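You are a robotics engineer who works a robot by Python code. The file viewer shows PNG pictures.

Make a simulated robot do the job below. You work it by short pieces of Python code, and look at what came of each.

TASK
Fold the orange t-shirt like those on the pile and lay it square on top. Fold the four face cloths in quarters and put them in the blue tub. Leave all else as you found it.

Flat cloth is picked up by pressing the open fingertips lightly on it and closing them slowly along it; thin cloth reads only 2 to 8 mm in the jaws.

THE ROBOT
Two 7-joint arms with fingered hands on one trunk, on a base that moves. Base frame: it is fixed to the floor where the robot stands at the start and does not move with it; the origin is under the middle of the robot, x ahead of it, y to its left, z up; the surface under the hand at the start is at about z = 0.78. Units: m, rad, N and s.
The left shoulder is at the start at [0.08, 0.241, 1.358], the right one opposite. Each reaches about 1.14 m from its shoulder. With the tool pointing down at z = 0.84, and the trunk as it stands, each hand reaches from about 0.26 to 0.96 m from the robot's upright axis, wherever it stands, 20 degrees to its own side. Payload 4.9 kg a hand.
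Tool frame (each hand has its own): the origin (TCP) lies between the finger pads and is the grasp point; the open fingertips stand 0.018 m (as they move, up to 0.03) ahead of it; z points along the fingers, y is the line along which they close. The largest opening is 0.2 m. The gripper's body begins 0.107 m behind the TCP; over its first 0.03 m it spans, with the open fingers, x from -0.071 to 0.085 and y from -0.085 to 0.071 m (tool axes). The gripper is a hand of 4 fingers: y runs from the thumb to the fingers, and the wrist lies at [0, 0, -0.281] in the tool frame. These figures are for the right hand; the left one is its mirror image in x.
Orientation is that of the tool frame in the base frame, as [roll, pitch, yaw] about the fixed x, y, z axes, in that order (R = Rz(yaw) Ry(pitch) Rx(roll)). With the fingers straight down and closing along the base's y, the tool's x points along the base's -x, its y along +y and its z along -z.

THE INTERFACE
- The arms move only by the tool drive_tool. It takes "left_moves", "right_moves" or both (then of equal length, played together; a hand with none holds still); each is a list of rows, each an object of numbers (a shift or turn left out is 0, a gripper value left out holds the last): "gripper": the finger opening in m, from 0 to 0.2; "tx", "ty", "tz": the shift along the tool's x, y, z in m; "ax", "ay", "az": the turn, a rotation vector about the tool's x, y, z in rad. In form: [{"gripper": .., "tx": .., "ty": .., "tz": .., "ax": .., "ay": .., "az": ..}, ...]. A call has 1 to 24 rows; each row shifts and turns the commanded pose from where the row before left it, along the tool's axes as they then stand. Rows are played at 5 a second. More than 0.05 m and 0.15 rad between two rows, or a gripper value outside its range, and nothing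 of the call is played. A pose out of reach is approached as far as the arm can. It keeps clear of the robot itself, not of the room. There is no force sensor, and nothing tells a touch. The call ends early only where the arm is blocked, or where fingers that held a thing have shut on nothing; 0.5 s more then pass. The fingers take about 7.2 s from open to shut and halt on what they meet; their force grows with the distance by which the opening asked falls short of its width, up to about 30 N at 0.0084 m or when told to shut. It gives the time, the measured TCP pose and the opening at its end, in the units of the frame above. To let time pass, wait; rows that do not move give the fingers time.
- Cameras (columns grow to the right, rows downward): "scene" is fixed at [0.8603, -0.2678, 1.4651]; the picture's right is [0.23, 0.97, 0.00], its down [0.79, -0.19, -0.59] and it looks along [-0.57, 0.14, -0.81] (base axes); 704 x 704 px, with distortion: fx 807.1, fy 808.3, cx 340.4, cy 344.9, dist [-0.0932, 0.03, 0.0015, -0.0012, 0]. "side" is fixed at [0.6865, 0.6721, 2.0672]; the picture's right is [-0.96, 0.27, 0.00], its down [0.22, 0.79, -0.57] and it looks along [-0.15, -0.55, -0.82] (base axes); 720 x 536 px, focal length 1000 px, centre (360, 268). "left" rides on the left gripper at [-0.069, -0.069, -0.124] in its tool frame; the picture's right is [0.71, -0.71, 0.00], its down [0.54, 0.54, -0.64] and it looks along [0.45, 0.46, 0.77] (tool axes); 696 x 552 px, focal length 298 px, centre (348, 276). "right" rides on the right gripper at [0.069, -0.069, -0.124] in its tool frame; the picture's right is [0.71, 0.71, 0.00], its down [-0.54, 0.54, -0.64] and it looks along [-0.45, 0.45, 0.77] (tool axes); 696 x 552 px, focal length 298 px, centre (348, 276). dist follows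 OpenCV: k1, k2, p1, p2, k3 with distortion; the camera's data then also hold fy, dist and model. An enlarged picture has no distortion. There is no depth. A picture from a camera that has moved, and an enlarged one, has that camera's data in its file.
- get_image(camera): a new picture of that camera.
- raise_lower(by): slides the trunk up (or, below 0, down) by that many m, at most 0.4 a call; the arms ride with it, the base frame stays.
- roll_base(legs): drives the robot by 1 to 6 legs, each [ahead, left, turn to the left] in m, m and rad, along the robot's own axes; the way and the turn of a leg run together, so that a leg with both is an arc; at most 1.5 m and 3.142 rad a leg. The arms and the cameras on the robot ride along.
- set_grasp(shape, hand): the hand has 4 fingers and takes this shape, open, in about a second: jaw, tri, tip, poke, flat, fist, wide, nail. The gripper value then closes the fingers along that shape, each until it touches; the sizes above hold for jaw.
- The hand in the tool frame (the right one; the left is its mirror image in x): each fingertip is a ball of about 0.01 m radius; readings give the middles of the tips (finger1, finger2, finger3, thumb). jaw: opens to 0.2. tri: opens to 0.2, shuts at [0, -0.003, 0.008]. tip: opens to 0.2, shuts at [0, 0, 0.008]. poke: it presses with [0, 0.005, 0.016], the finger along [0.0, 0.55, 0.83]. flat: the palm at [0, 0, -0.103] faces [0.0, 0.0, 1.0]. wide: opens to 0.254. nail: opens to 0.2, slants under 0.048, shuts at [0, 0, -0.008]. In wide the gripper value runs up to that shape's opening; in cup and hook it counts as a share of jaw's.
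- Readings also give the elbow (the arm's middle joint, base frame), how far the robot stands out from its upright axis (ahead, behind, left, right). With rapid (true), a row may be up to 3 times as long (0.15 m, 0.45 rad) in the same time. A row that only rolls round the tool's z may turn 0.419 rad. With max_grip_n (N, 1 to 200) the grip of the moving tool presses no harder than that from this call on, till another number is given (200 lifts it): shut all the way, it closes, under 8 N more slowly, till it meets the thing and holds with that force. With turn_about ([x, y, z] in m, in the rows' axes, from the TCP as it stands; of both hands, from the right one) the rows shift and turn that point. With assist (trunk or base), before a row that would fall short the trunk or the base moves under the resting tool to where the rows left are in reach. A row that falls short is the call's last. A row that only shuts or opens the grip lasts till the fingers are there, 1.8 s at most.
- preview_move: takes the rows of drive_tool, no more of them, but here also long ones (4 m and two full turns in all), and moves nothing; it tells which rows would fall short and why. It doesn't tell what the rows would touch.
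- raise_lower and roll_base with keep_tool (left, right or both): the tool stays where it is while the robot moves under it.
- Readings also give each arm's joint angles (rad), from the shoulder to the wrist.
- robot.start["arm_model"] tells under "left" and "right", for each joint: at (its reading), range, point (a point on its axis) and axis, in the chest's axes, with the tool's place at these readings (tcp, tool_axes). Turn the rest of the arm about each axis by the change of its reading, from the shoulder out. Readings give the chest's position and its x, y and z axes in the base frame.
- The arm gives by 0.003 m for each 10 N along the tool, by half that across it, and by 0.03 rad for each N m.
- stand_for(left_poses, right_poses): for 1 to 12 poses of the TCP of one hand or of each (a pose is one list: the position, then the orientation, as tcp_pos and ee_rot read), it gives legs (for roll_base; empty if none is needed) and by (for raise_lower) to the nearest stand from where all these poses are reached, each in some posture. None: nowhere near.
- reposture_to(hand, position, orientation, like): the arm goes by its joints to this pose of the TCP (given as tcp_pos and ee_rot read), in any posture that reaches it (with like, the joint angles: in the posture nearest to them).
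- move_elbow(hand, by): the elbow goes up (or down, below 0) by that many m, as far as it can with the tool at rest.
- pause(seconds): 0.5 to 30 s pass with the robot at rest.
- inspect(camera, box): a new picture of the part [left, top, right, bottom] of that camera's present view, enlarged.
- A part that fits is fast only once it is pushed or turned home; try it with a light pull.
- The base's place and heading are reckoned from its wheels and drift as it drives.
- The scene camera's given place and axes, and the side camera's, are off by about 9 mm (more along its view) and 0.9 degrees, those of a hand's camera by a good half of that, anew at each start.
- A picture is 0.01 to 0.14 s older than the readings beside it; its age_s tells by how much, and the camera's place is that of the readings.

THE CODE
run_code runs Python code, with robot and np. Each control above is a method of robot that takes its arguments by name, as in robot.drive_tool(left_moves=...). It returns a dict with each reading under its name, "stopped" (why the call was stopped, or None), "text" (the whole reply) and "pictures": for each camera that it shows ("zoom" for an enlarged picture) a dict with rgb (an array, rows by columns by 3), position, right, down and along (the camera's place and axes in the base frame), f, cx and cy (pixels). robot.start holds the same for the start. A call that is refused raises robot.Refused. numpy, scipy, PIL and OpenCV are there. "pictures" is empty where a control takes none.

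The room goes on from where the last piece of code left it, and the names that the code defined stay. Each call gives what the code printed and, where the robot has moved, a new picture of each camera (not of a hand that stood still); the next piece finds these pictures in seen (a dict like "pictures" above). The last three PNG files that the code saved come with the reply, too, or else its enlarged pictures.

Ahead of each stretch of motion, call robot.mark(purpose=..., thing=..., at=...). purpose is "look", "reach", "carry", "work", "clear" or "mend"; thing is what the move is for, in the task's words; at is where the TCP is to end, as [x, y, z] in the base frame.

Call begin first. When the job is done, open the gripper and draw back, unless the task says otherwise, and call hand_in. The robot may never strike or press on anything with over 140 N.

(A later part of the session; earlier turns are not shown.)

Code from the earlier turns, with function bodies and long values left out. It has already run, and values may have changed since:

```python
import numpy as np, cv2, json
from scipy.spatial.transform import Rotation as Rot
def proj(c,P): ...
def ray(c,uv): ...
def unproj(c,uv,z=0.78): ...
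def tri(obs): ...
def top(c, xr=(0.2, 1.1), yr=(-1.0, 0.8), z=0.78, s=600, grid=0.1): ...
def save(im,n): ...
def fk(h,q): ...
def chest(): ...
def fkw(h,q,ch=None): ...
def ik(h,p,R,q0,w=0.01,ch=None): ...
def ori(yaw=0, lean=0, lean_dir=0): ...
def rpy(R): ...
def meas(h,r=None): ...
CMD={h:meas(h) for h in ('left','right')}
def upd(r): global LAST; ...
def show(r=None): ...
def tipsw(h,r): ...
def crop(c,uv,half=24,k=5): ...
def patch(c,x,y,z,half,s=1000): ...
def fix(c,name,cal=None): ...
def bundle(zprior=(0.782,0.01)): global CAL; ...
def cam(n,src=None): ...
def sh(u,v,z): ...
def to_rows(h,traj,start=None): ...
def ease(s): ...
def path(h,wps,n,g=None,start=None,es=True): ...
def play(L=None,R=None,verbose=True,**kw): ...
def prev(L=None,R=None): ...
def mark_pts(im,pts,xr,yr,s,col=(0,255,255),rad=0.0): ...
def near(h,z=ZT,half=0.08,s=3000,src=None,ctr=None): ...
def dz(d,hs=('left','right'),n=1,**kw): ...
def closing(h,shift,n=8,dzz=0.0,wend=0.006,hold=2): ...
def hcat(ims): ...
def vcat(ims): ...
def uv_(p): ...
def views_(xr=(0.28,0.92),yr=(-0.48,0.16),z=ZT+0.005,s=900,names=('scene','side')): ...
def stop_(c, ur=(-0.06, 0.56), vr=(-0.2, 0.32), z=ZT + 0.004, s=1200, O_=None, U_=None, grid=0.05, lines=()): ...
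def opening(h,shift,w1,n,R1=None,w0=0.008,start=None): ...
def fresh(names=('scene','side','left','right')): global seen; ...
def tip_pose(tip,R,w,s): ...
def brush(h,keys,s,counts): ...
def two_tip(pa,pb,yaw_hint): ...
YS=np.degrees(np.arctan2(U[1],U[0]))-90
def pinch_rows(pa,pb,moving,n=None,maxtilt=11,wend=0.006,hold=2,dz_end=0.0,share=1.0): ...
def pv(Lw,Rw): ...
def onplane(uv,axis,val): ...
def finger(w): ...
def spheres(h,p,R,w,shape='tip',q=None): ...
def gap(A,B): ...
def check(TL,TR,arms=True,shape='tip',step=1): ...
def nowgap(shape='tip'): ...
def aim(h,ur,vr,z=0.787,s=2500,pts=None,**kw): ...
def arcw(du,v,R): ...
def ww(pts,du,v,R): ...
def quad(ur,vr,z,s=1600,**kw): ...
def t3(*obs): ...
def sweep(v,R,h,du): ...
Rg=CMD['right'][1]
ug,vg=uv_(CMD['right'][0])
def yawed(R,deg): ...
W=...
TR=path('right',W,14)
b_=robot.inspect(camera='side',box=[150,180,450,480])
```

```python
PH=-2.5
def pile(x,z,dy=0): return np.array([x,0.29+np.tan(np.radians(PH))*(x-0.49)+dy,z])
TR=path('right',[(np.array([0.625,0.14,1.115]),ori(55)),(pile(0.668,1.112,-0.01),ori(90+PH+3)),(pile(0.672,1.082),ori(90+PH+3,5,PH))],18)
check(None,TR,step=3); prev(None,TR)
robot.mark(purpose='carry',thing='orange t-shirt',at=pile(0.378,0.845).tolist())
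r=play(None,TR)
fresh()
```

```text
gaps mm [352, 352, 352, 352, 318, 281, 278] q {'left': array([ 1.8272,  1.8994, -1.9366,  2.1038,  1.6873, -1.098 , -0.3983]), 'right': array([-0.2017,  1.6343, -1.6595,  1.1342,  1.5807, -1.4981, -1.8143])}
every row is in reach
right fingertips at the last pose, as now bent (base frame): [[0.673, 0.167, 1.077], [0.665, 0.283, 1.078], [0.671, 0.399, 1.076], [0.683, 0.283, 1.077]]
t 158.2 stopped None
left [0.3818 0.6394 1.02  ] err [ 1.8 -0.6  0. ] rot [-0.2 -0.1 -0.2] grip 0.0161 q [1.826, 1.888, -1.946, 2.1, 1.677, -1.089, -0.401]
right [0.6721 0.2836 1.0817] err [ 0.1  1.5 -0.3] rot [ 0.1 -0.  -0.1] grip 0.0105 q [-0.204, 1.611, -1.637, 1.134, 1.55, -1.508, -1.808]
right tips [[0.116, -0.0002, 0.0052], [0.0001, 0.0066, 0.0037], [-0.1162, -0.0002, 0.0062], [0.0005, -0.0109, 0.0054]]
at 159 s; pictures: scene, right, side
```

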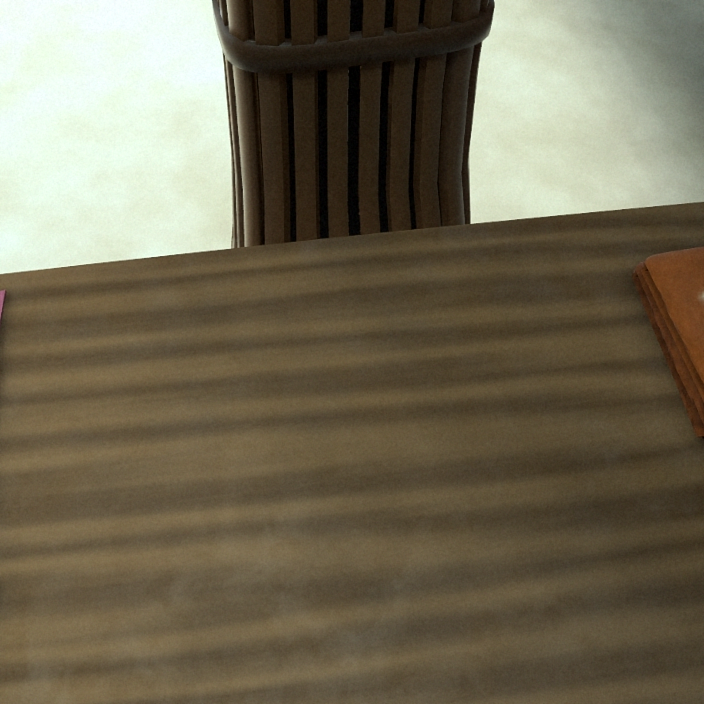

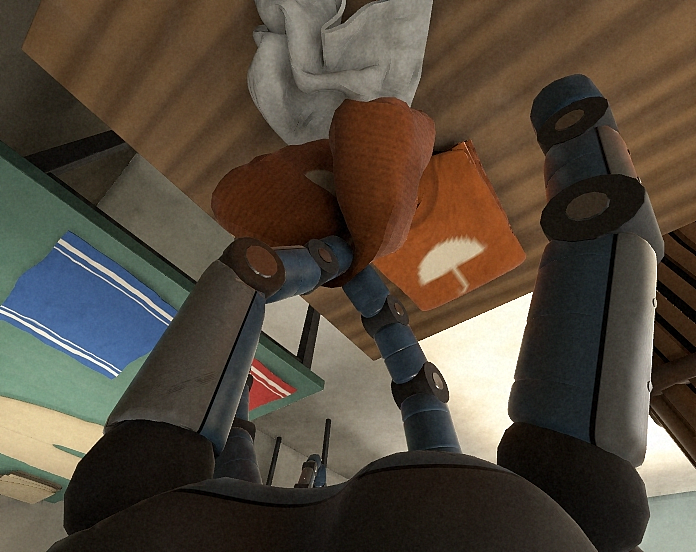

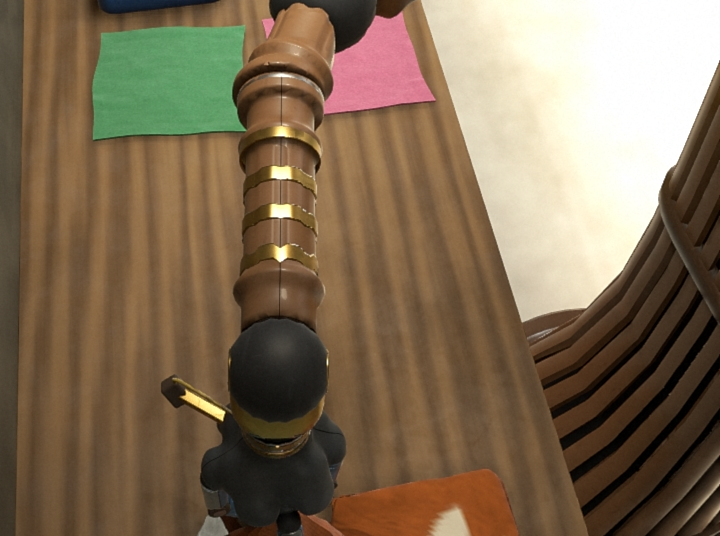

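```python
pl=np.array([0.43,0.62,1.02]); Rl=ori(-200,22,-65)
TL=path('left',[(pl,Rl)],14,0.09)
check(TL,None,step=3); prev(TL,None)
robot.mark(purpose='look',thing='the pile of folded t-shirts',at=pl.tolist())
r=play(TL,None)
```

```text
gaps mm [276, 266, 265, 208, 173, 168] q {'left': array([ 1.8565,  1.7124, -1.8669,  1.9074,  1.9933, -1.0995, -2.0471]), 'right': array([-0.1972,  1.6118, -1.6365,  1.1388,  1.5505, -1.5083, -1.8124])}
every row is in reach
left fingertips at the last pose, as now bent (base frame): [[0.296, 0.667, 0.994], [0.426, 0.6, 1.017], [0.563, 0.58, 1.071], [0.439, 0.632, 1.008]]
t 163.1 stopped None
left [0.4317 0.6192 1.0198] err [ 1.7 -0.8 -0.2] rot [ 0.2 -0.1  0.1] grip 0.0905 q [1.854, 1.737, -1.881, 1.909, 2.016, -1.077, -2.059]
right [0.6716 0.2832 1.0824] err [-0.4  1.1  0.4] rot [ 0.1 -0.  -0.1] grip 0.0105 q [-0.202, 1.63, -1.655, 1.14, 1.573, -1.499, -1.806]
left tips [[-0.1463, 0.0003, -0.0143], [0.0, 0.055, 0.0083], [0.1461, 0.0003, -0.0127], [-0.0007, -0.0545, 0.0087]]
at 163 s; pictures: scene, left, side
```

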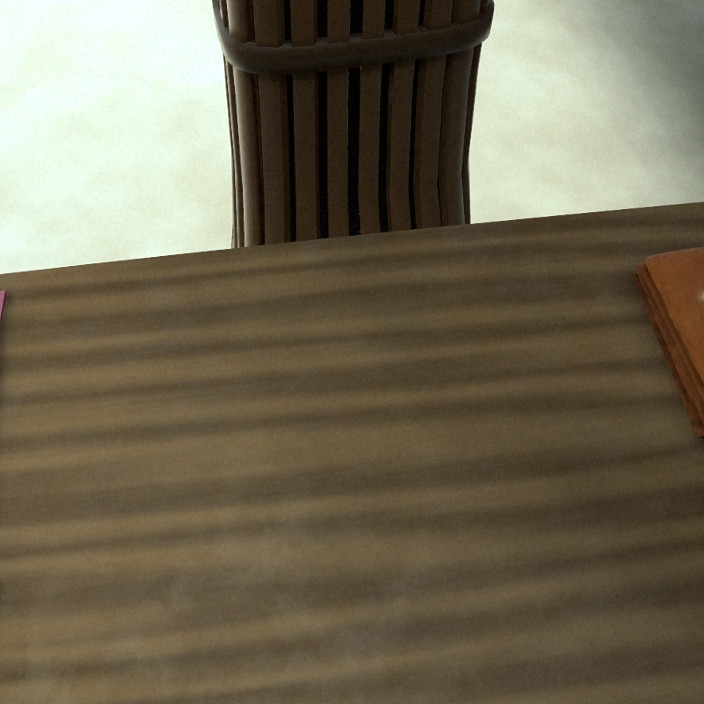

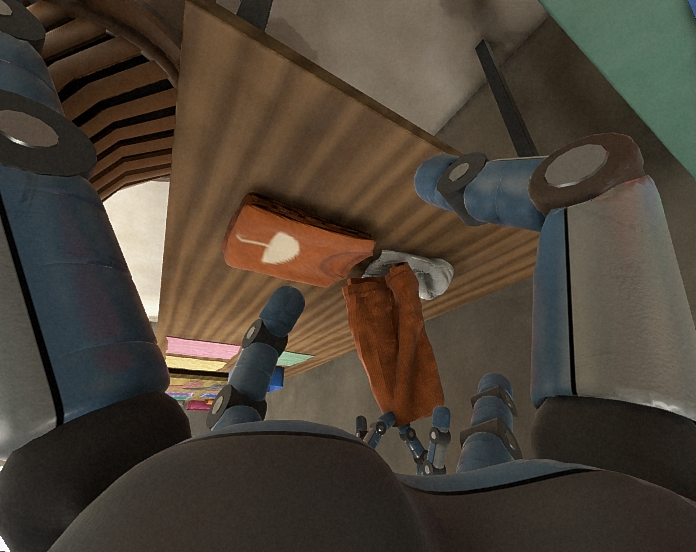

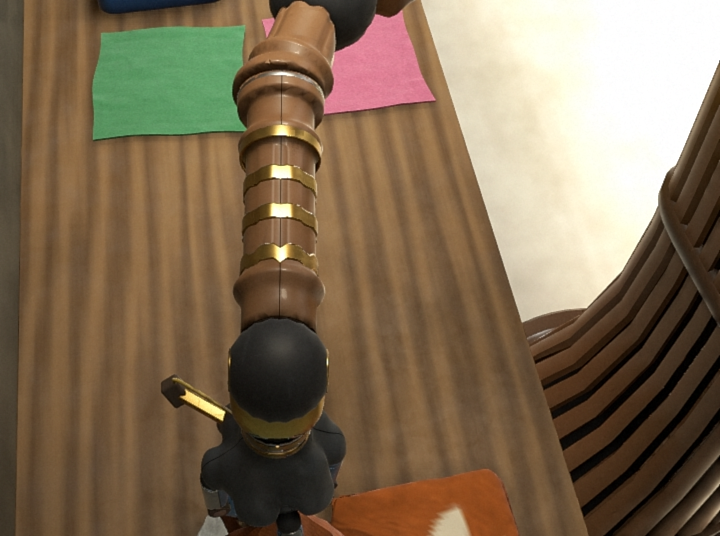

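```python
def sideview(c,yplane,xr=(0.3,0.85),zr=(0.75,1.15),s=1500,grid=0.05):
    H=int((zr[1]-zr[0])*s); W=int((xr[1]-xr[0])*s)
    Z,X=np.meshgrid(zr[1]-(np.arange(H)+.5)/s,xr[0]+(np.arange(W)+.5)/s,indexing='ij')
    uv=proj(c,np.stack([X,np.full_like(X,yplane),Z],-1)).astype(np.float32); im=cv2.remap(np.ascontiguousarray(c['rgb']),uv[...,0],uv[...,1],cv2.INTER_CUBIC); ov=im.copy()
    for z in np.arange(np.ceil(zr[0]/grid)*grid,zr[1],grid):
        q=int((zr[1]-z)*s); cv2.line(ov,(0,q),(W,q),(255,255,255),1); [cv2.putText(t,'%.2f'%z,(2,q-2),0,0.4,(255,255,0),1) for t in (im,ov)]
    for x in np.arange(np.ceil(xr[0]/grid)*grid,xr[1],grid):
        q=int((x-xr[0])*s); cv2.line(ov,(q,0),(q,H),(255,255,255),1); [cv2.putText(t,'%.2f'%x,(q+2,12),0,0.4,(255,255,0),1) for t in (im,ov)]
    return cv2.addWeighted(im,0.75,ov,0.25,0)
zl=fix(robot.inspect(camera='left',box=[200,170,510,450])['pictures']['zoom'],'left')
save(np.ascontiguousarray(zl['rgb'][::-1,::-1]),'a.png'); save(sideview(zl,0.30),'b.png')
zq=robot.inspect(camera='left',box=[150,310,330,430])['pictures']['zoom']; save(np.ascontiguousarray(zq['rgb'][::-1,::-1]),'c.png')
```

```text
at 163 s; pictures: a.png, b.png, c.png
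```

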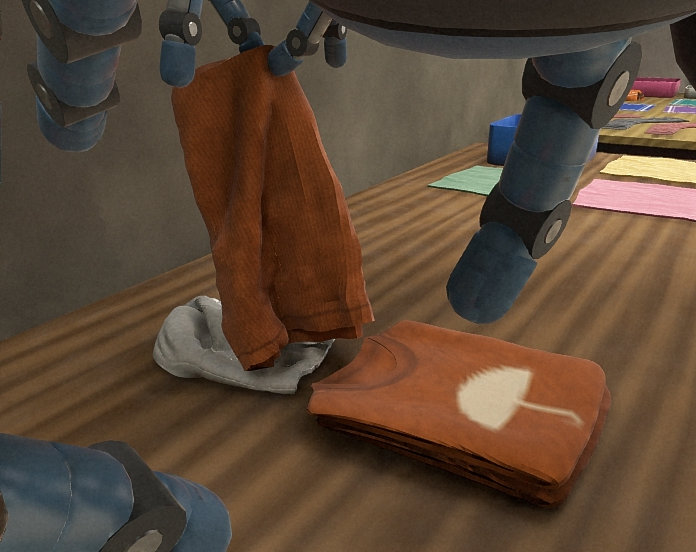

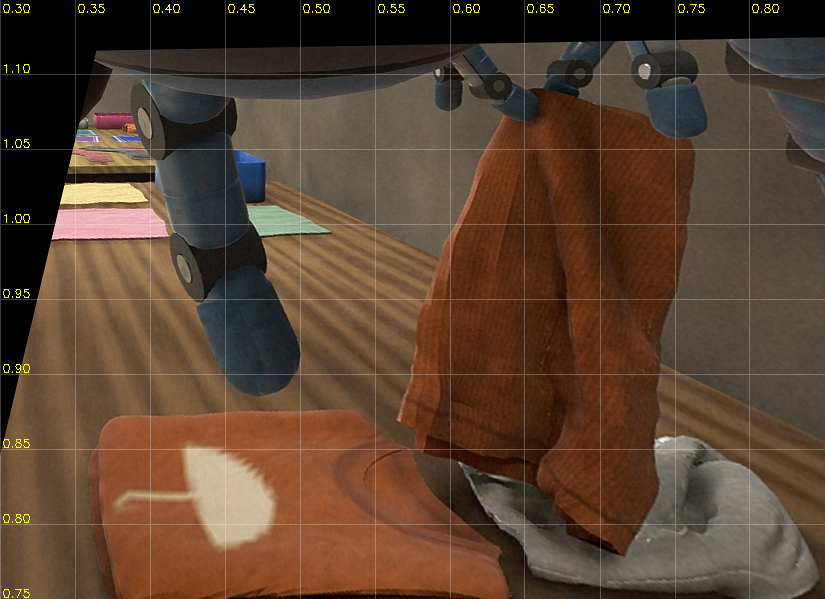

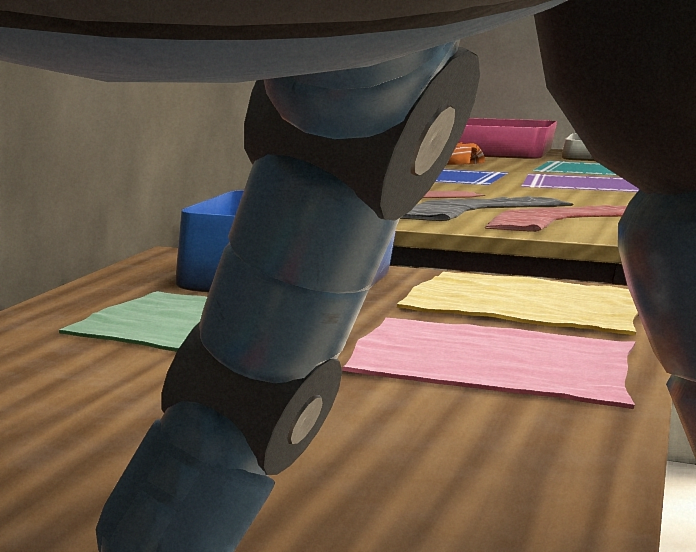

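```python
Y0=90+PH+3
TR=path('right',[(pile(0.715,1.083),ori(Y0,8,PH)),(pile(0.722,1.056),ori(Y0,12,PH)),(pile(0.68,1.046),ori(Y0,16,PH)),(pile(0.62,1.042),ori(Y0,20,PH))],16)
robot.mark(purpose='carry',thing='orange t-shirt',at=pile(0.378,0.845).tolist())
r=play(None,TR)
def lview(box=(200,170,510,450)):
    zl=fix(robot.inspect(camera='left',box=list(box))['pictures']['zoom'],'left')
    save(np.ascontiguousarray(zl['rgb'][::-1,::-1]),'a.png'); save(sideview(zl,0.30),'b.png'); return zl
zl=lview()
```

```text
t 166.8 stopped None
left [0.4319 0.619  1.02  ] err [ 1.9 -1.   0. ] rot [ 0.2 -0.1  0.1] grip 0.0905 q [1.852, 1.737, -1.881, 1.908, 2.016, -1.079, -2.059]
right [0.6196 0.2848 1.0423] err [-0.4  0.5  0.3] rot [-0.2  0.2  0.1] grip 0.0105 q [-0.183, 1.655, -1.785, 1.482, 1.326, -1.419, -1.443]
right tips [[0.116, -0.0002, 0.0052], [0.0001, 0.0066, 0.0037], [-0.1162, -0.0002, 0.0062], [0.0005, -0.0109, 0.0054]]
at 167 s; pictures: scene, right, side, a.png, b.png
```

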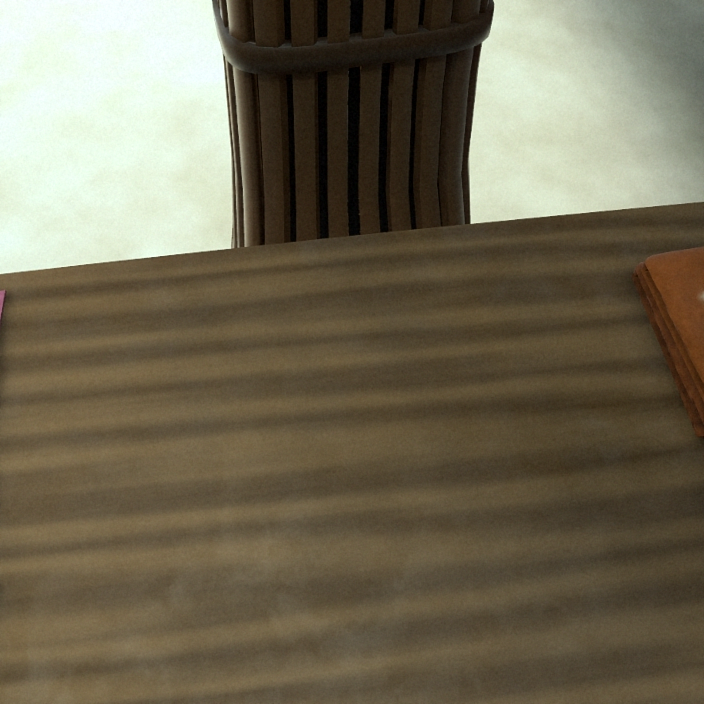

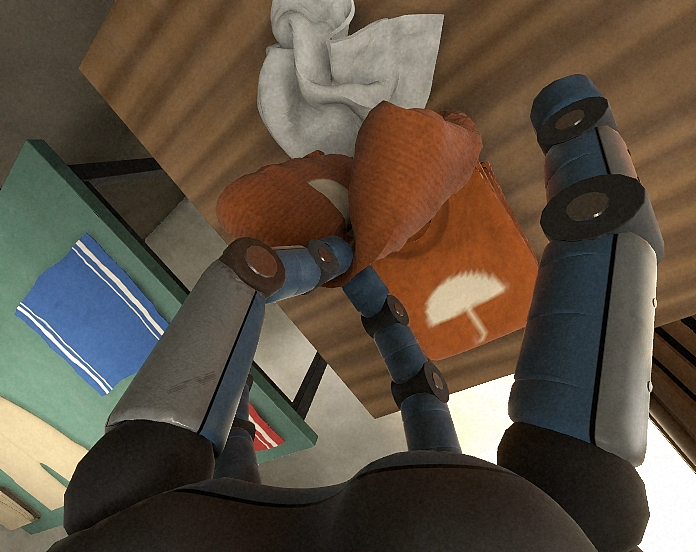

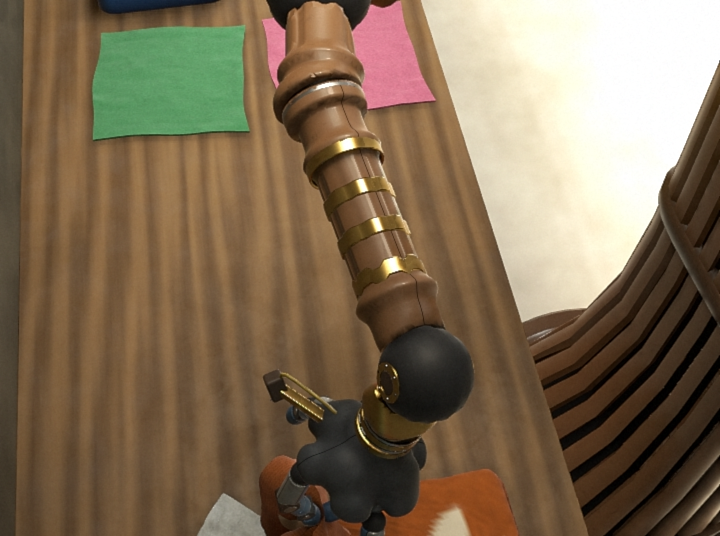

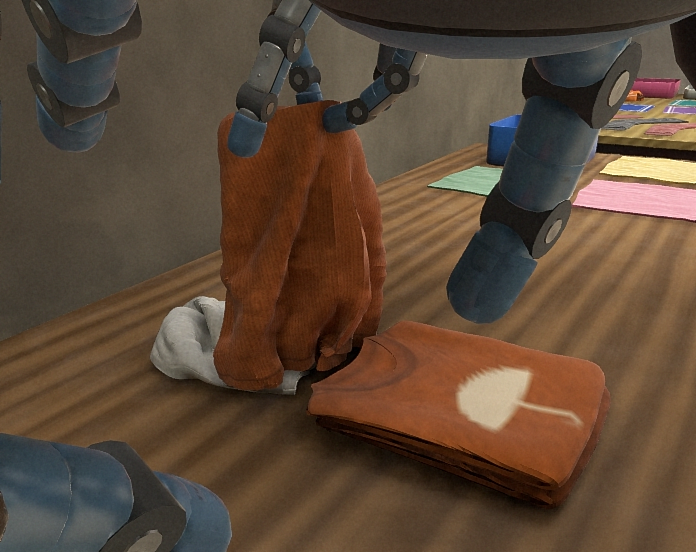

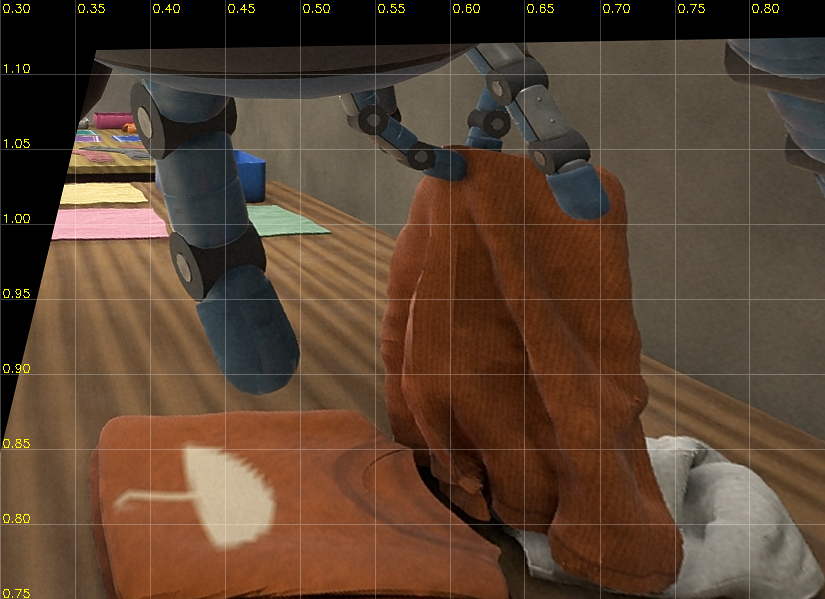

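```python
TR=path('right',[(pile(0.54,1.035),ori(Y0-1,26,PH)),(pile(0.46,0.995),ori(Y0-2,32,PH)),(pile(0.405,0.93),ori(Y0-3,38,PH)),(pile(0.384,0.878),ori(Y0-3,42,PH)),(pile(0.380,0.852),ori(Y0-3,44,PH))],20)
check(None,TR,step=3); prev(None,TR)
r=play(None,TR)
zl=lview((190,160,450,366))
```

```text
gaps mm [137, 129, 136, 120, 125, 155, 180, 185] q {'left': array([ 1.8512,  1.738 , -1.8799,  1.9084,  2.0191, -1.082 , -2.0584]), 'right': array([-0.5945,  1.4129, -2.1197,  1.7056,  0.8495, -1.6869, -0.5867])}
every row is in reach
right fingertips at the last pose, as now bent (base frame): [[0.378, 0.18, 0.849], [0.376, 0.296, 0.845], [0.388, 0.412, 0.849], [0.391, 0.296, 0.856]]
t 172.1 stopped None
left [0.4318 0.619  1.02  ] err [ 1.8 -1.   0. ] rot [ 0.2 -0.1  0.1] grip 0.0905 q [1.85, 1.735, -1.883, 1.908, 2.014, -1.077, -2.058]
right [0.3792 0.2957 0.8531] err [-0.8  0.9  1.1] rot [0.1 0.  0. ] grip 0.0105 q [-0.606, 1.421, -2.129, 1.7, 0.86, -1.677, -0.578]
right tips [[0.116, -0.0002, 0.0052], [0.0001, 0.0066, 0.0037], [-0.1162, -0.0002, 0.0062], [0.0005, -0.0109, 0.0054]]
at 172 s; pictures: scene, right, side, a.png, b.png
```

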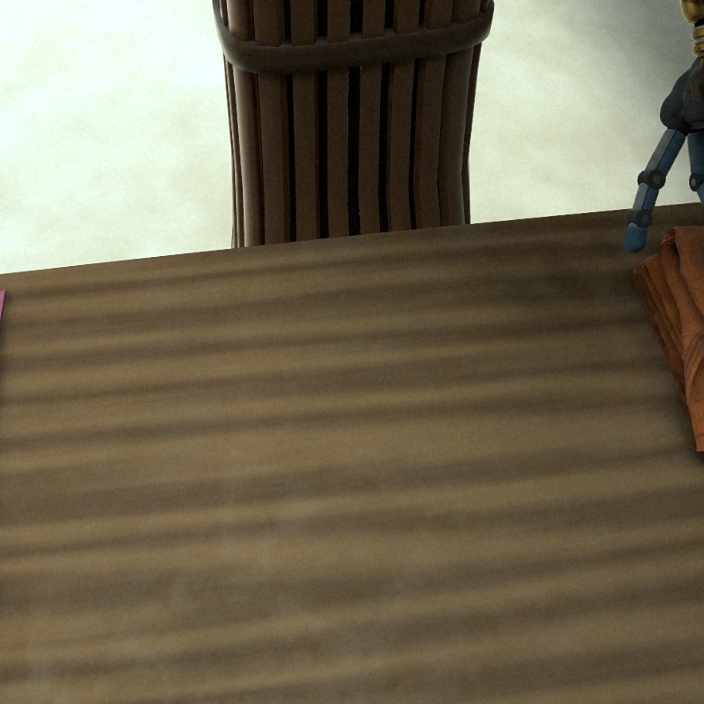

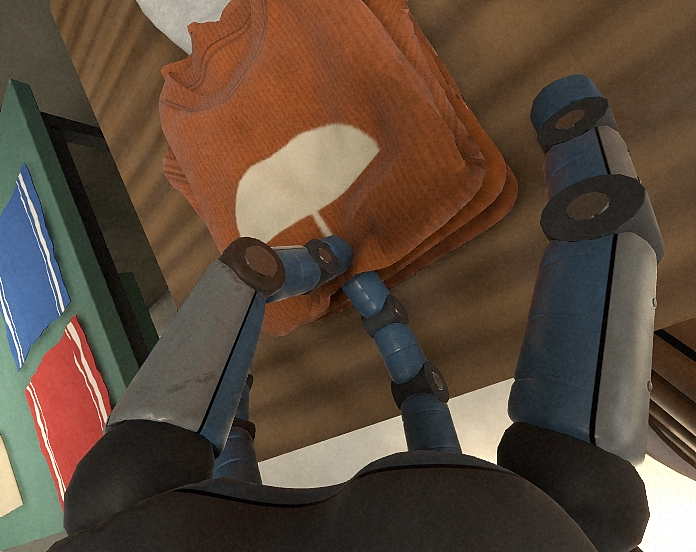

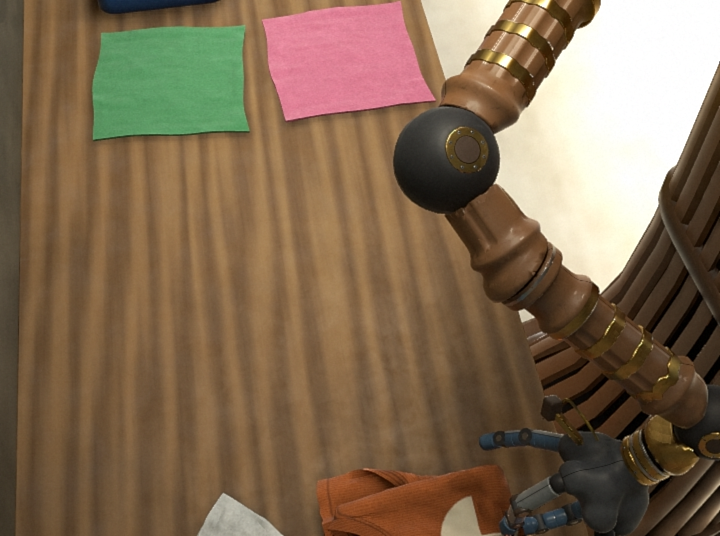

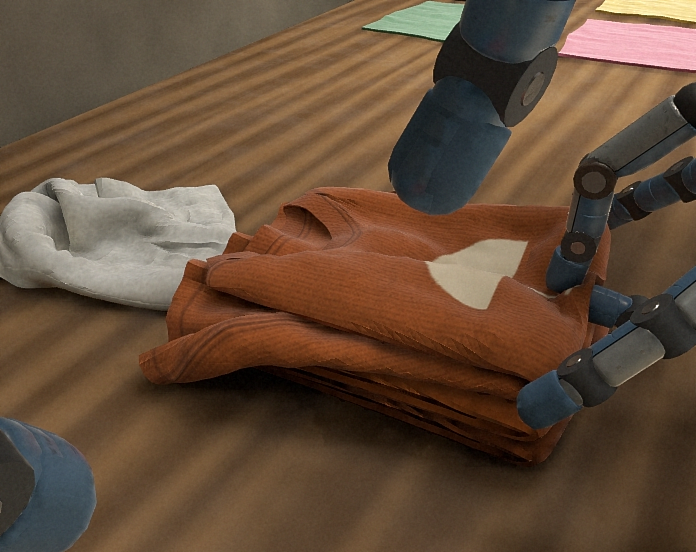

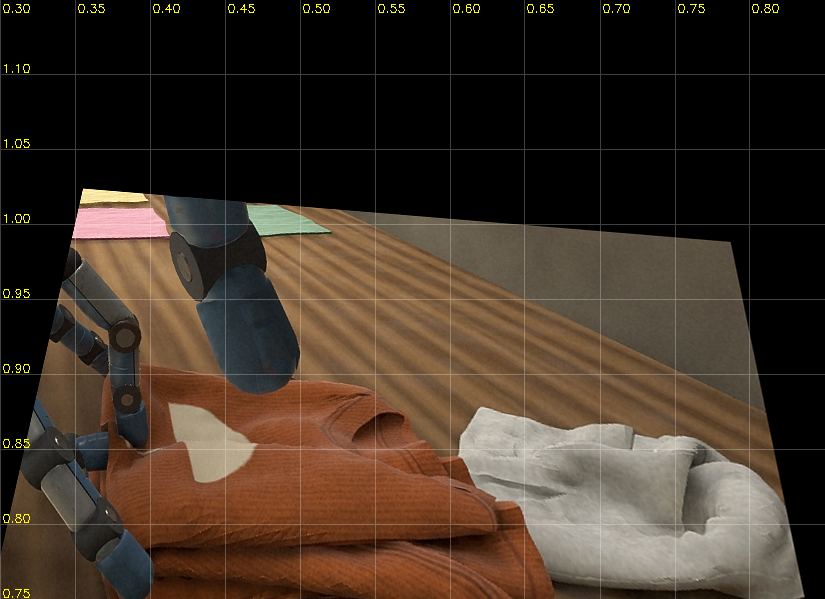

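```python
zr=fix(robot.inspect(camera='right',box=[120,0,540,340])['pictures']['zoom'],'right')
def pile_top(c,z,s=1800):
    xr=(0.33,0.70); yr=(0.12,0.48); im=top(c,xr,yr,z,s,0.05)
    ol=np.array([[0.385,0.387],[0.598,0.382],[0.612,0.333],[0.607,0.229],[0.588,0.187],[0.371,0.201]])
    cv2.polylines(im,[np.stack([(yr[1]-ol[:,1])*s,(xr[1]-ol[:,0])*s],1).astype(np.int32)],True,(0,255,255),1); return im
save(hcat([pile_top(zr,0.84),pile_top(zl,0.825)]),'a.png'); save(zr['rgb'],'b.png')
zs=fix(robot.inspect(camera='side',box=[290,420,530,536])['pictures']['zoom'],'side'); save(zs['rgb'],'c.png')
```

```text
at 177 s; pictures: a.png, b.png, c.png
```

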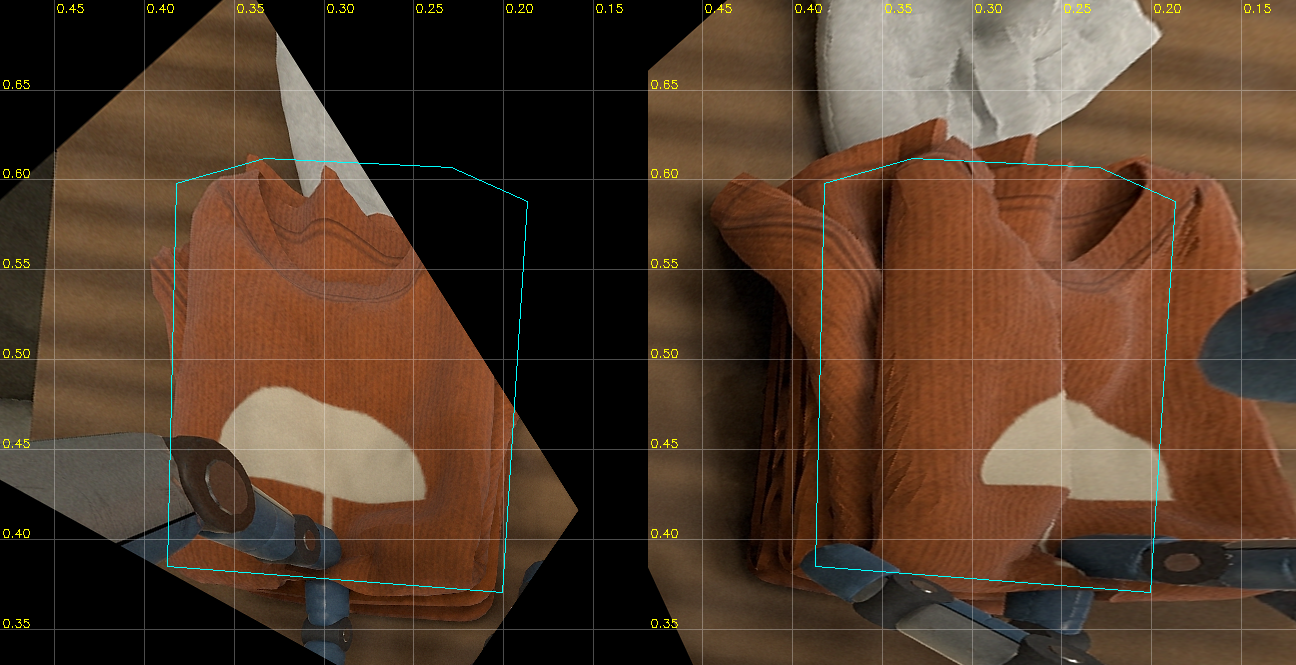

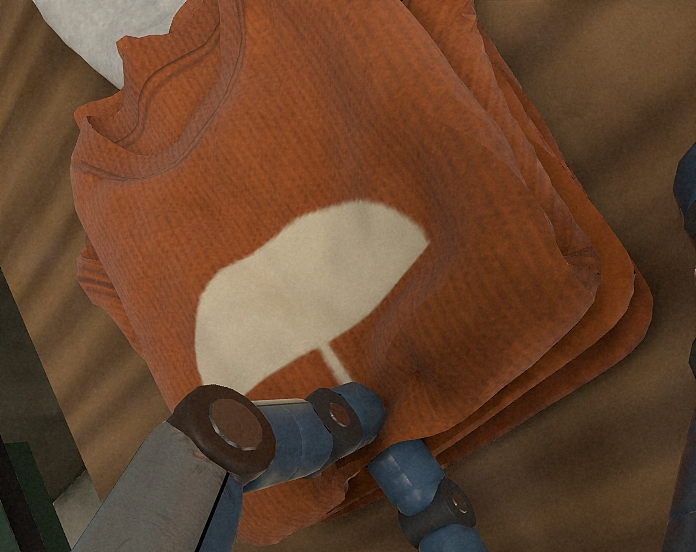

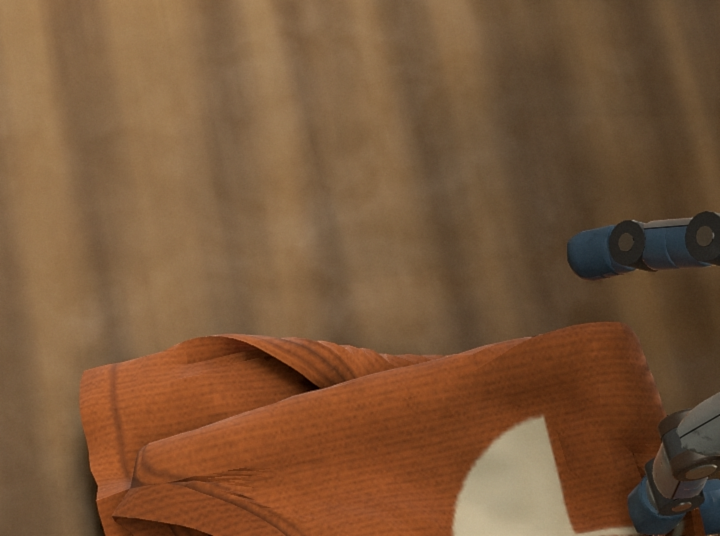

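```python
p0,R0_=CMD['right']
TR=path('right',[(p0+[-0.002,0,-0.004],R0_)],2)
TR+=opening('right',[-0.008,0,0.002],0.04,6,start=TR[-1][:2])
TR+=path('right',[(TR[-1][0]+[-0.02,0,0.03],R0_),(np.array([0.42,0.22,0.96]),ori(Y0-20,25,PH)),(np.array([0.50,0.17,0.99]),ori(Y0-40,5,PH))],16,0.09,start=TR[-1][:2])
check(None,TR,step=3)
robot.mark(purpose='clear',thing='orange t-shirt',at=TR[-1][0].tolist())
r=play(None,TR); fresh()
zl=fix(robot.inspect(camera='left',box=[200,170,420,345])['pictures']['zoom'],'left')
zs=fix(robot.inspect(camera='side',box=[290,420,530,536])['pictures']['zoom'],'side')
save(np.ascontiguousarray(zl['rgb'][::-1,::-1]),'a.png')
```

```text
gaps mm [185, 184, 182, 159, 139, 152, 213, 273, 285] q {'left': array([ 1.8494,  1.7368, -1.8818,  1.9075,  2.0174, -1.0809, -2.0575]), 'right': array([ 0.0985,  1.4617, -1.6827,  1.8784,  1.3479, -1.5175, -0.6556])}
t 182.1 stopped None
left [0.4317 0.619  1.02  ] err [ 1.7 -1.   0. ] rot [ 0.2 -0.1  0.1] grip 0.0905 q [1.852, 1.733, -1.883, 1.906, 2.014, -1.077, -2.059]
right [0.4993 0.1706 0.9911] err [-0.7  0.6  1.1] rot [ 0.1  0.1 -0.1] grip 0.0911 q [0.089, 1.478, -1.695, 1.878, 1.36, -1.503, -0.642]
right tips [[0.1441, 0.0002, -0.0109], [0.0004, 0.0551, 0.0075], [-0.1455, 0.0002, -0.0119], [0.0004, -0.0551, 0.0082]]
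at 182 s; pictures: scene, right, side, a.png
```

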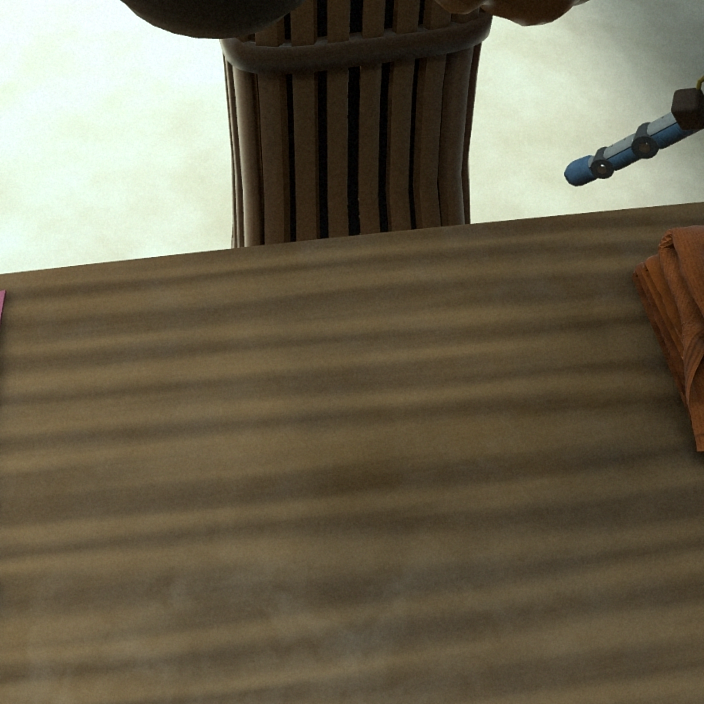

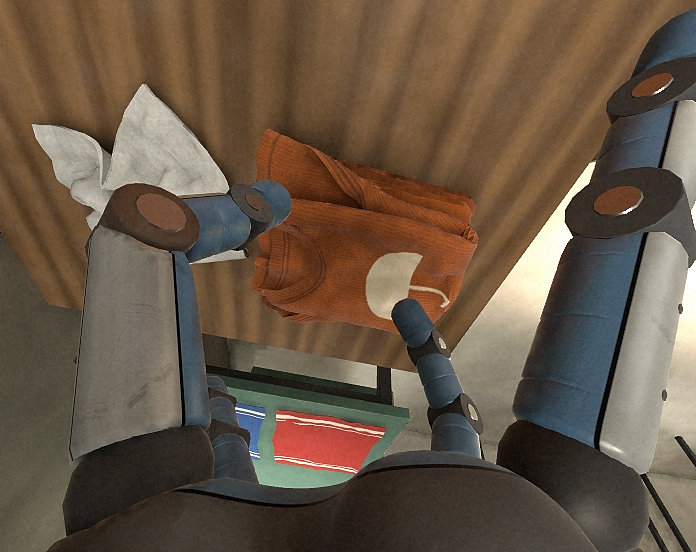

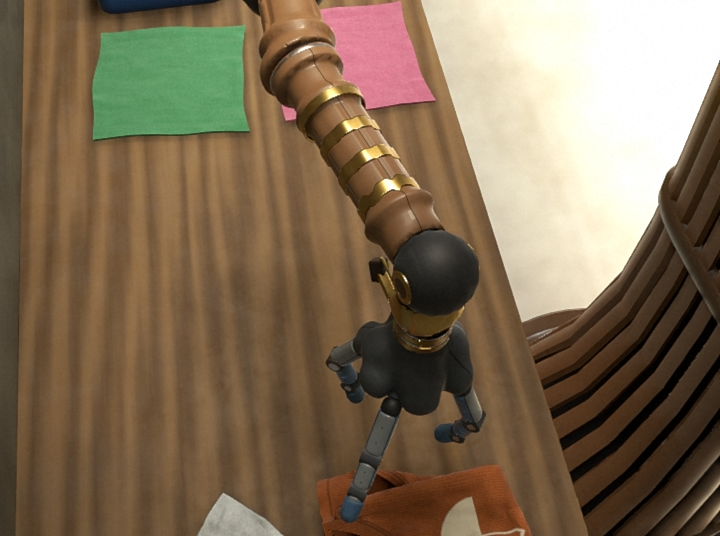

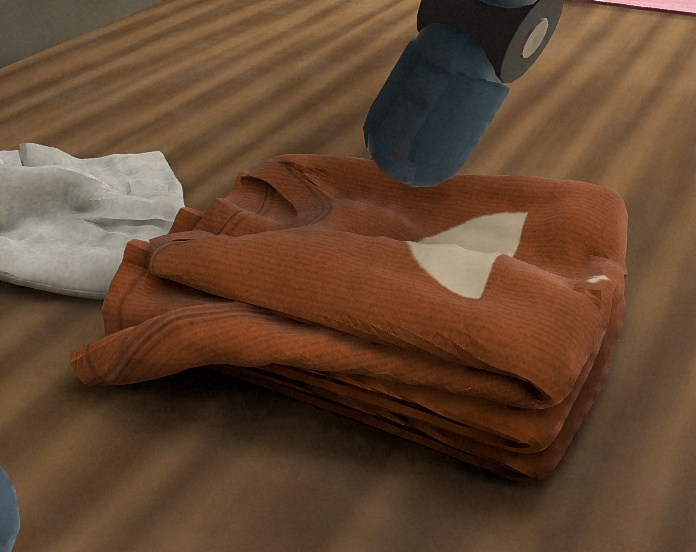

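```python
zr=fix(robot.inspect(camera='right',box=[225,110,500,340])['pictures']['zoom'],'right')
save(np.ascontiguousarray(zr['rgb'][::-1,::-1]),'a.png')
save(hcat([pile_top(zr,0.825),pile_top(zl,0.825)]),'b.png')
z2=fix(robot.inspect(camera='left',box=[310,210,420,297])['pictures']['zoom'],'left'); save(np.ascontiguousarray(z2['rgb'][::-1,::-1]),'c.png')
```

```text
at 182 s; pictures: a.png, b.png, c.png
```

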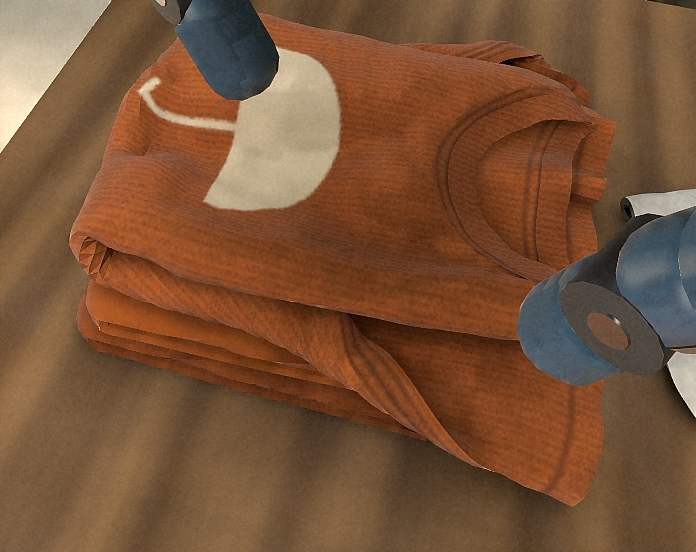

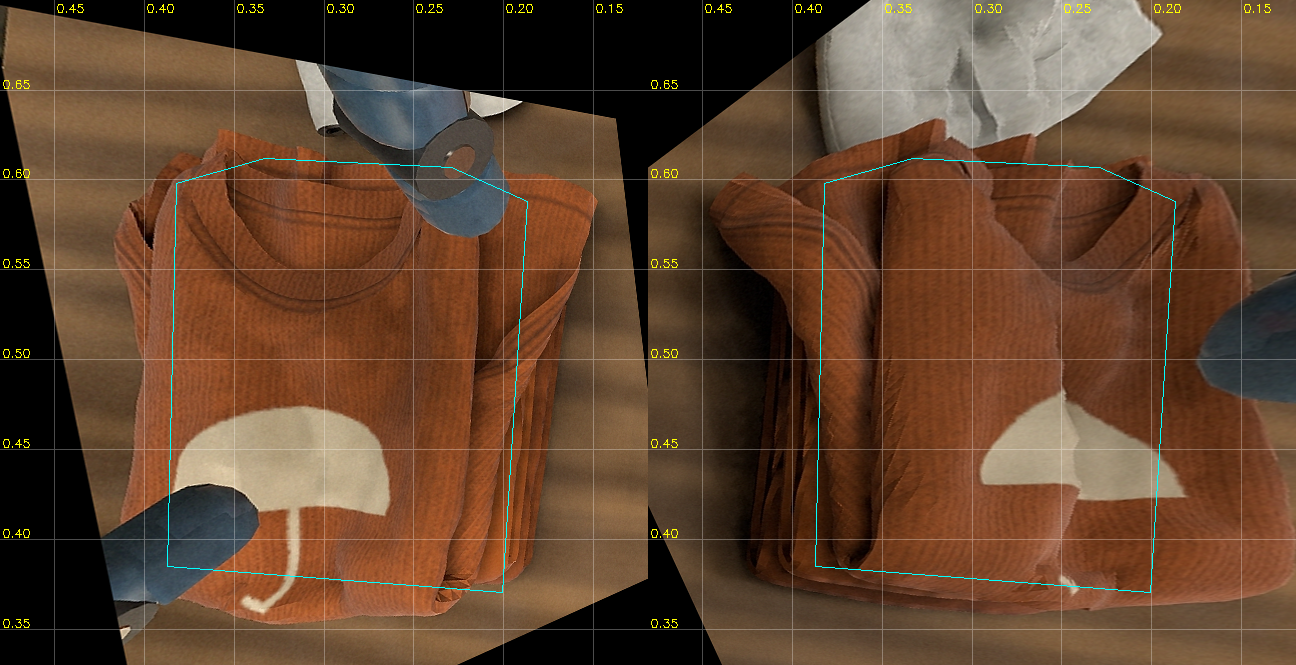

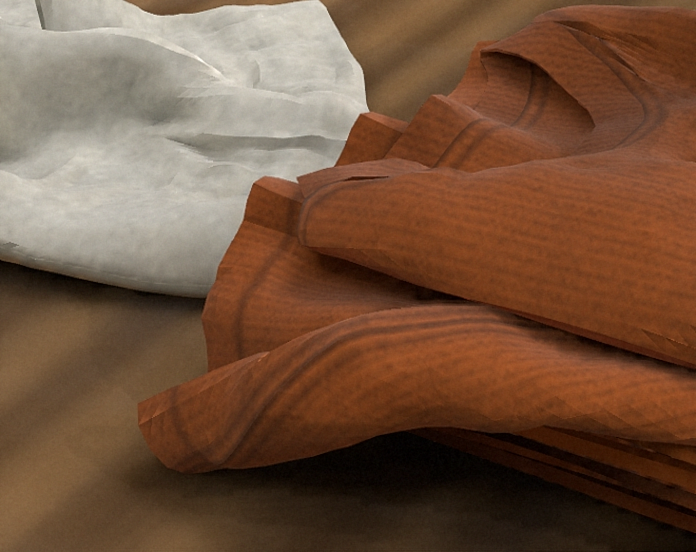

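```python
# work frame along the pile: u ahead, v to the right
O=np.array([0.0,0.29+np.tan(np.radians(2.5))*0.49]); U=np.array([np.cos(np.radians(PH)),np.sin(np.radians(PH))]); V=np.array([U[1],-U[0]]); U3=np.r_[U,0]; V3=np.r_[V,0]
La,Lb=sh(0.577,-0.098,0.832),sh(0.577,-0.046,0.846); Ra,Rb=sh(0.577,0.092,0.832),sh(0.577,0.040,0.846)
pL,RL,wL=two_tip(La,Lb,0); pR,RR,wR=two_tip(Ra,Rb,0); print(pL,pR,wL)
TL=path('left',[(pL+[-0.03,0.08,0.11],RL),(pL+[0,0.012,0.055],RL)],16,wL); TR=path('right',[(pR+[-0.02,-0.05,0.10],RR),(pR+[0,-0.012,0.055],RR)],16,wR)
check(TL,TR); check([(pL,RL,wL)]+pinch_rows(La,Lb,'a',n=8,maxtilt=22,share=0.8),[(pR,RR,wR)]+pinch_rows(Ra,Rb,'a',n=8,maxtilt=22,share=0.8),arms=False)
robot.mark(purpose='mend',thing='orange t-shirt',at=pL.tolist())
r=play(TL,TR); fresh()
zl=fix(robot.inspect(camera='left',box=[180,100,520,370])['pictures']['zoom'],'left'); zr=fix(robot.inspect(camera='right',box=[180,100,520,370])['pictures']['zoom'],'right')
```

```text
[0.5797 0.3602 0.8467] [0.5735 0.2182 0.8467] 0.03385164807134505
gaps mm [281, 275, 269, 263, 252, 231, 210, 189, 171, 156, 139, 123, 107, 82, 58, 41] q {'left': array([ 1.1658,  1.69  , -2.1101,  1.8878,  1.7842, -0.8781, -1.0666]), 'right': array([ 0.186 ,  1.221 , -1.6436,  1.6588,  1.2255, -1.2671, -0.0363])}
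gaps mm [17, 20, 24, 29, 34, 35, 35, 37, 37, 37, 37] q {'left': array([ 1.852,  1.733, -1.883,  1.906,  2.014, -1.077, -2.059]), 'right': array([ 0.089,  1.478, -1.695,  1.878,  1.36 , -1.503, -0.642])}
t 185.8 stopped None
left [0.5813 0.3705 0.9022] err [ 1.6 -1.7  0.5] rot [-0.  -0.1 -0.3] grip 0.0332 q [1.169, 1.695, -2.11, 1.892, 1.789, -0.874, -1.073]
right [0.5727 0.2072 0.9027] err [-0.8  1.   1. ] rot [-0.1  0.3  0.1] grip 0.0332 q [0.18, 1.23, -1.646, 1.662, 1.236, -1.267, -0.028]
left tips [[-0.1447, 0.0004, -0.0122], [0.0001, 0.0262, 0.008], [0.1461, 0.0003, -0.0127], [0.0004, -0.0278, 0.008]]
right tips [[0.1466, 0.0004, -0.0127], [0.0001, 0.0253, 0.0075], [-0.1418, 0.0001, -0.009], [-0.0001, -0.0271, 0.0083]]
at 186 s; pictures: scene, right, left, side, 249_zoom.png, 250_zoom.png
```

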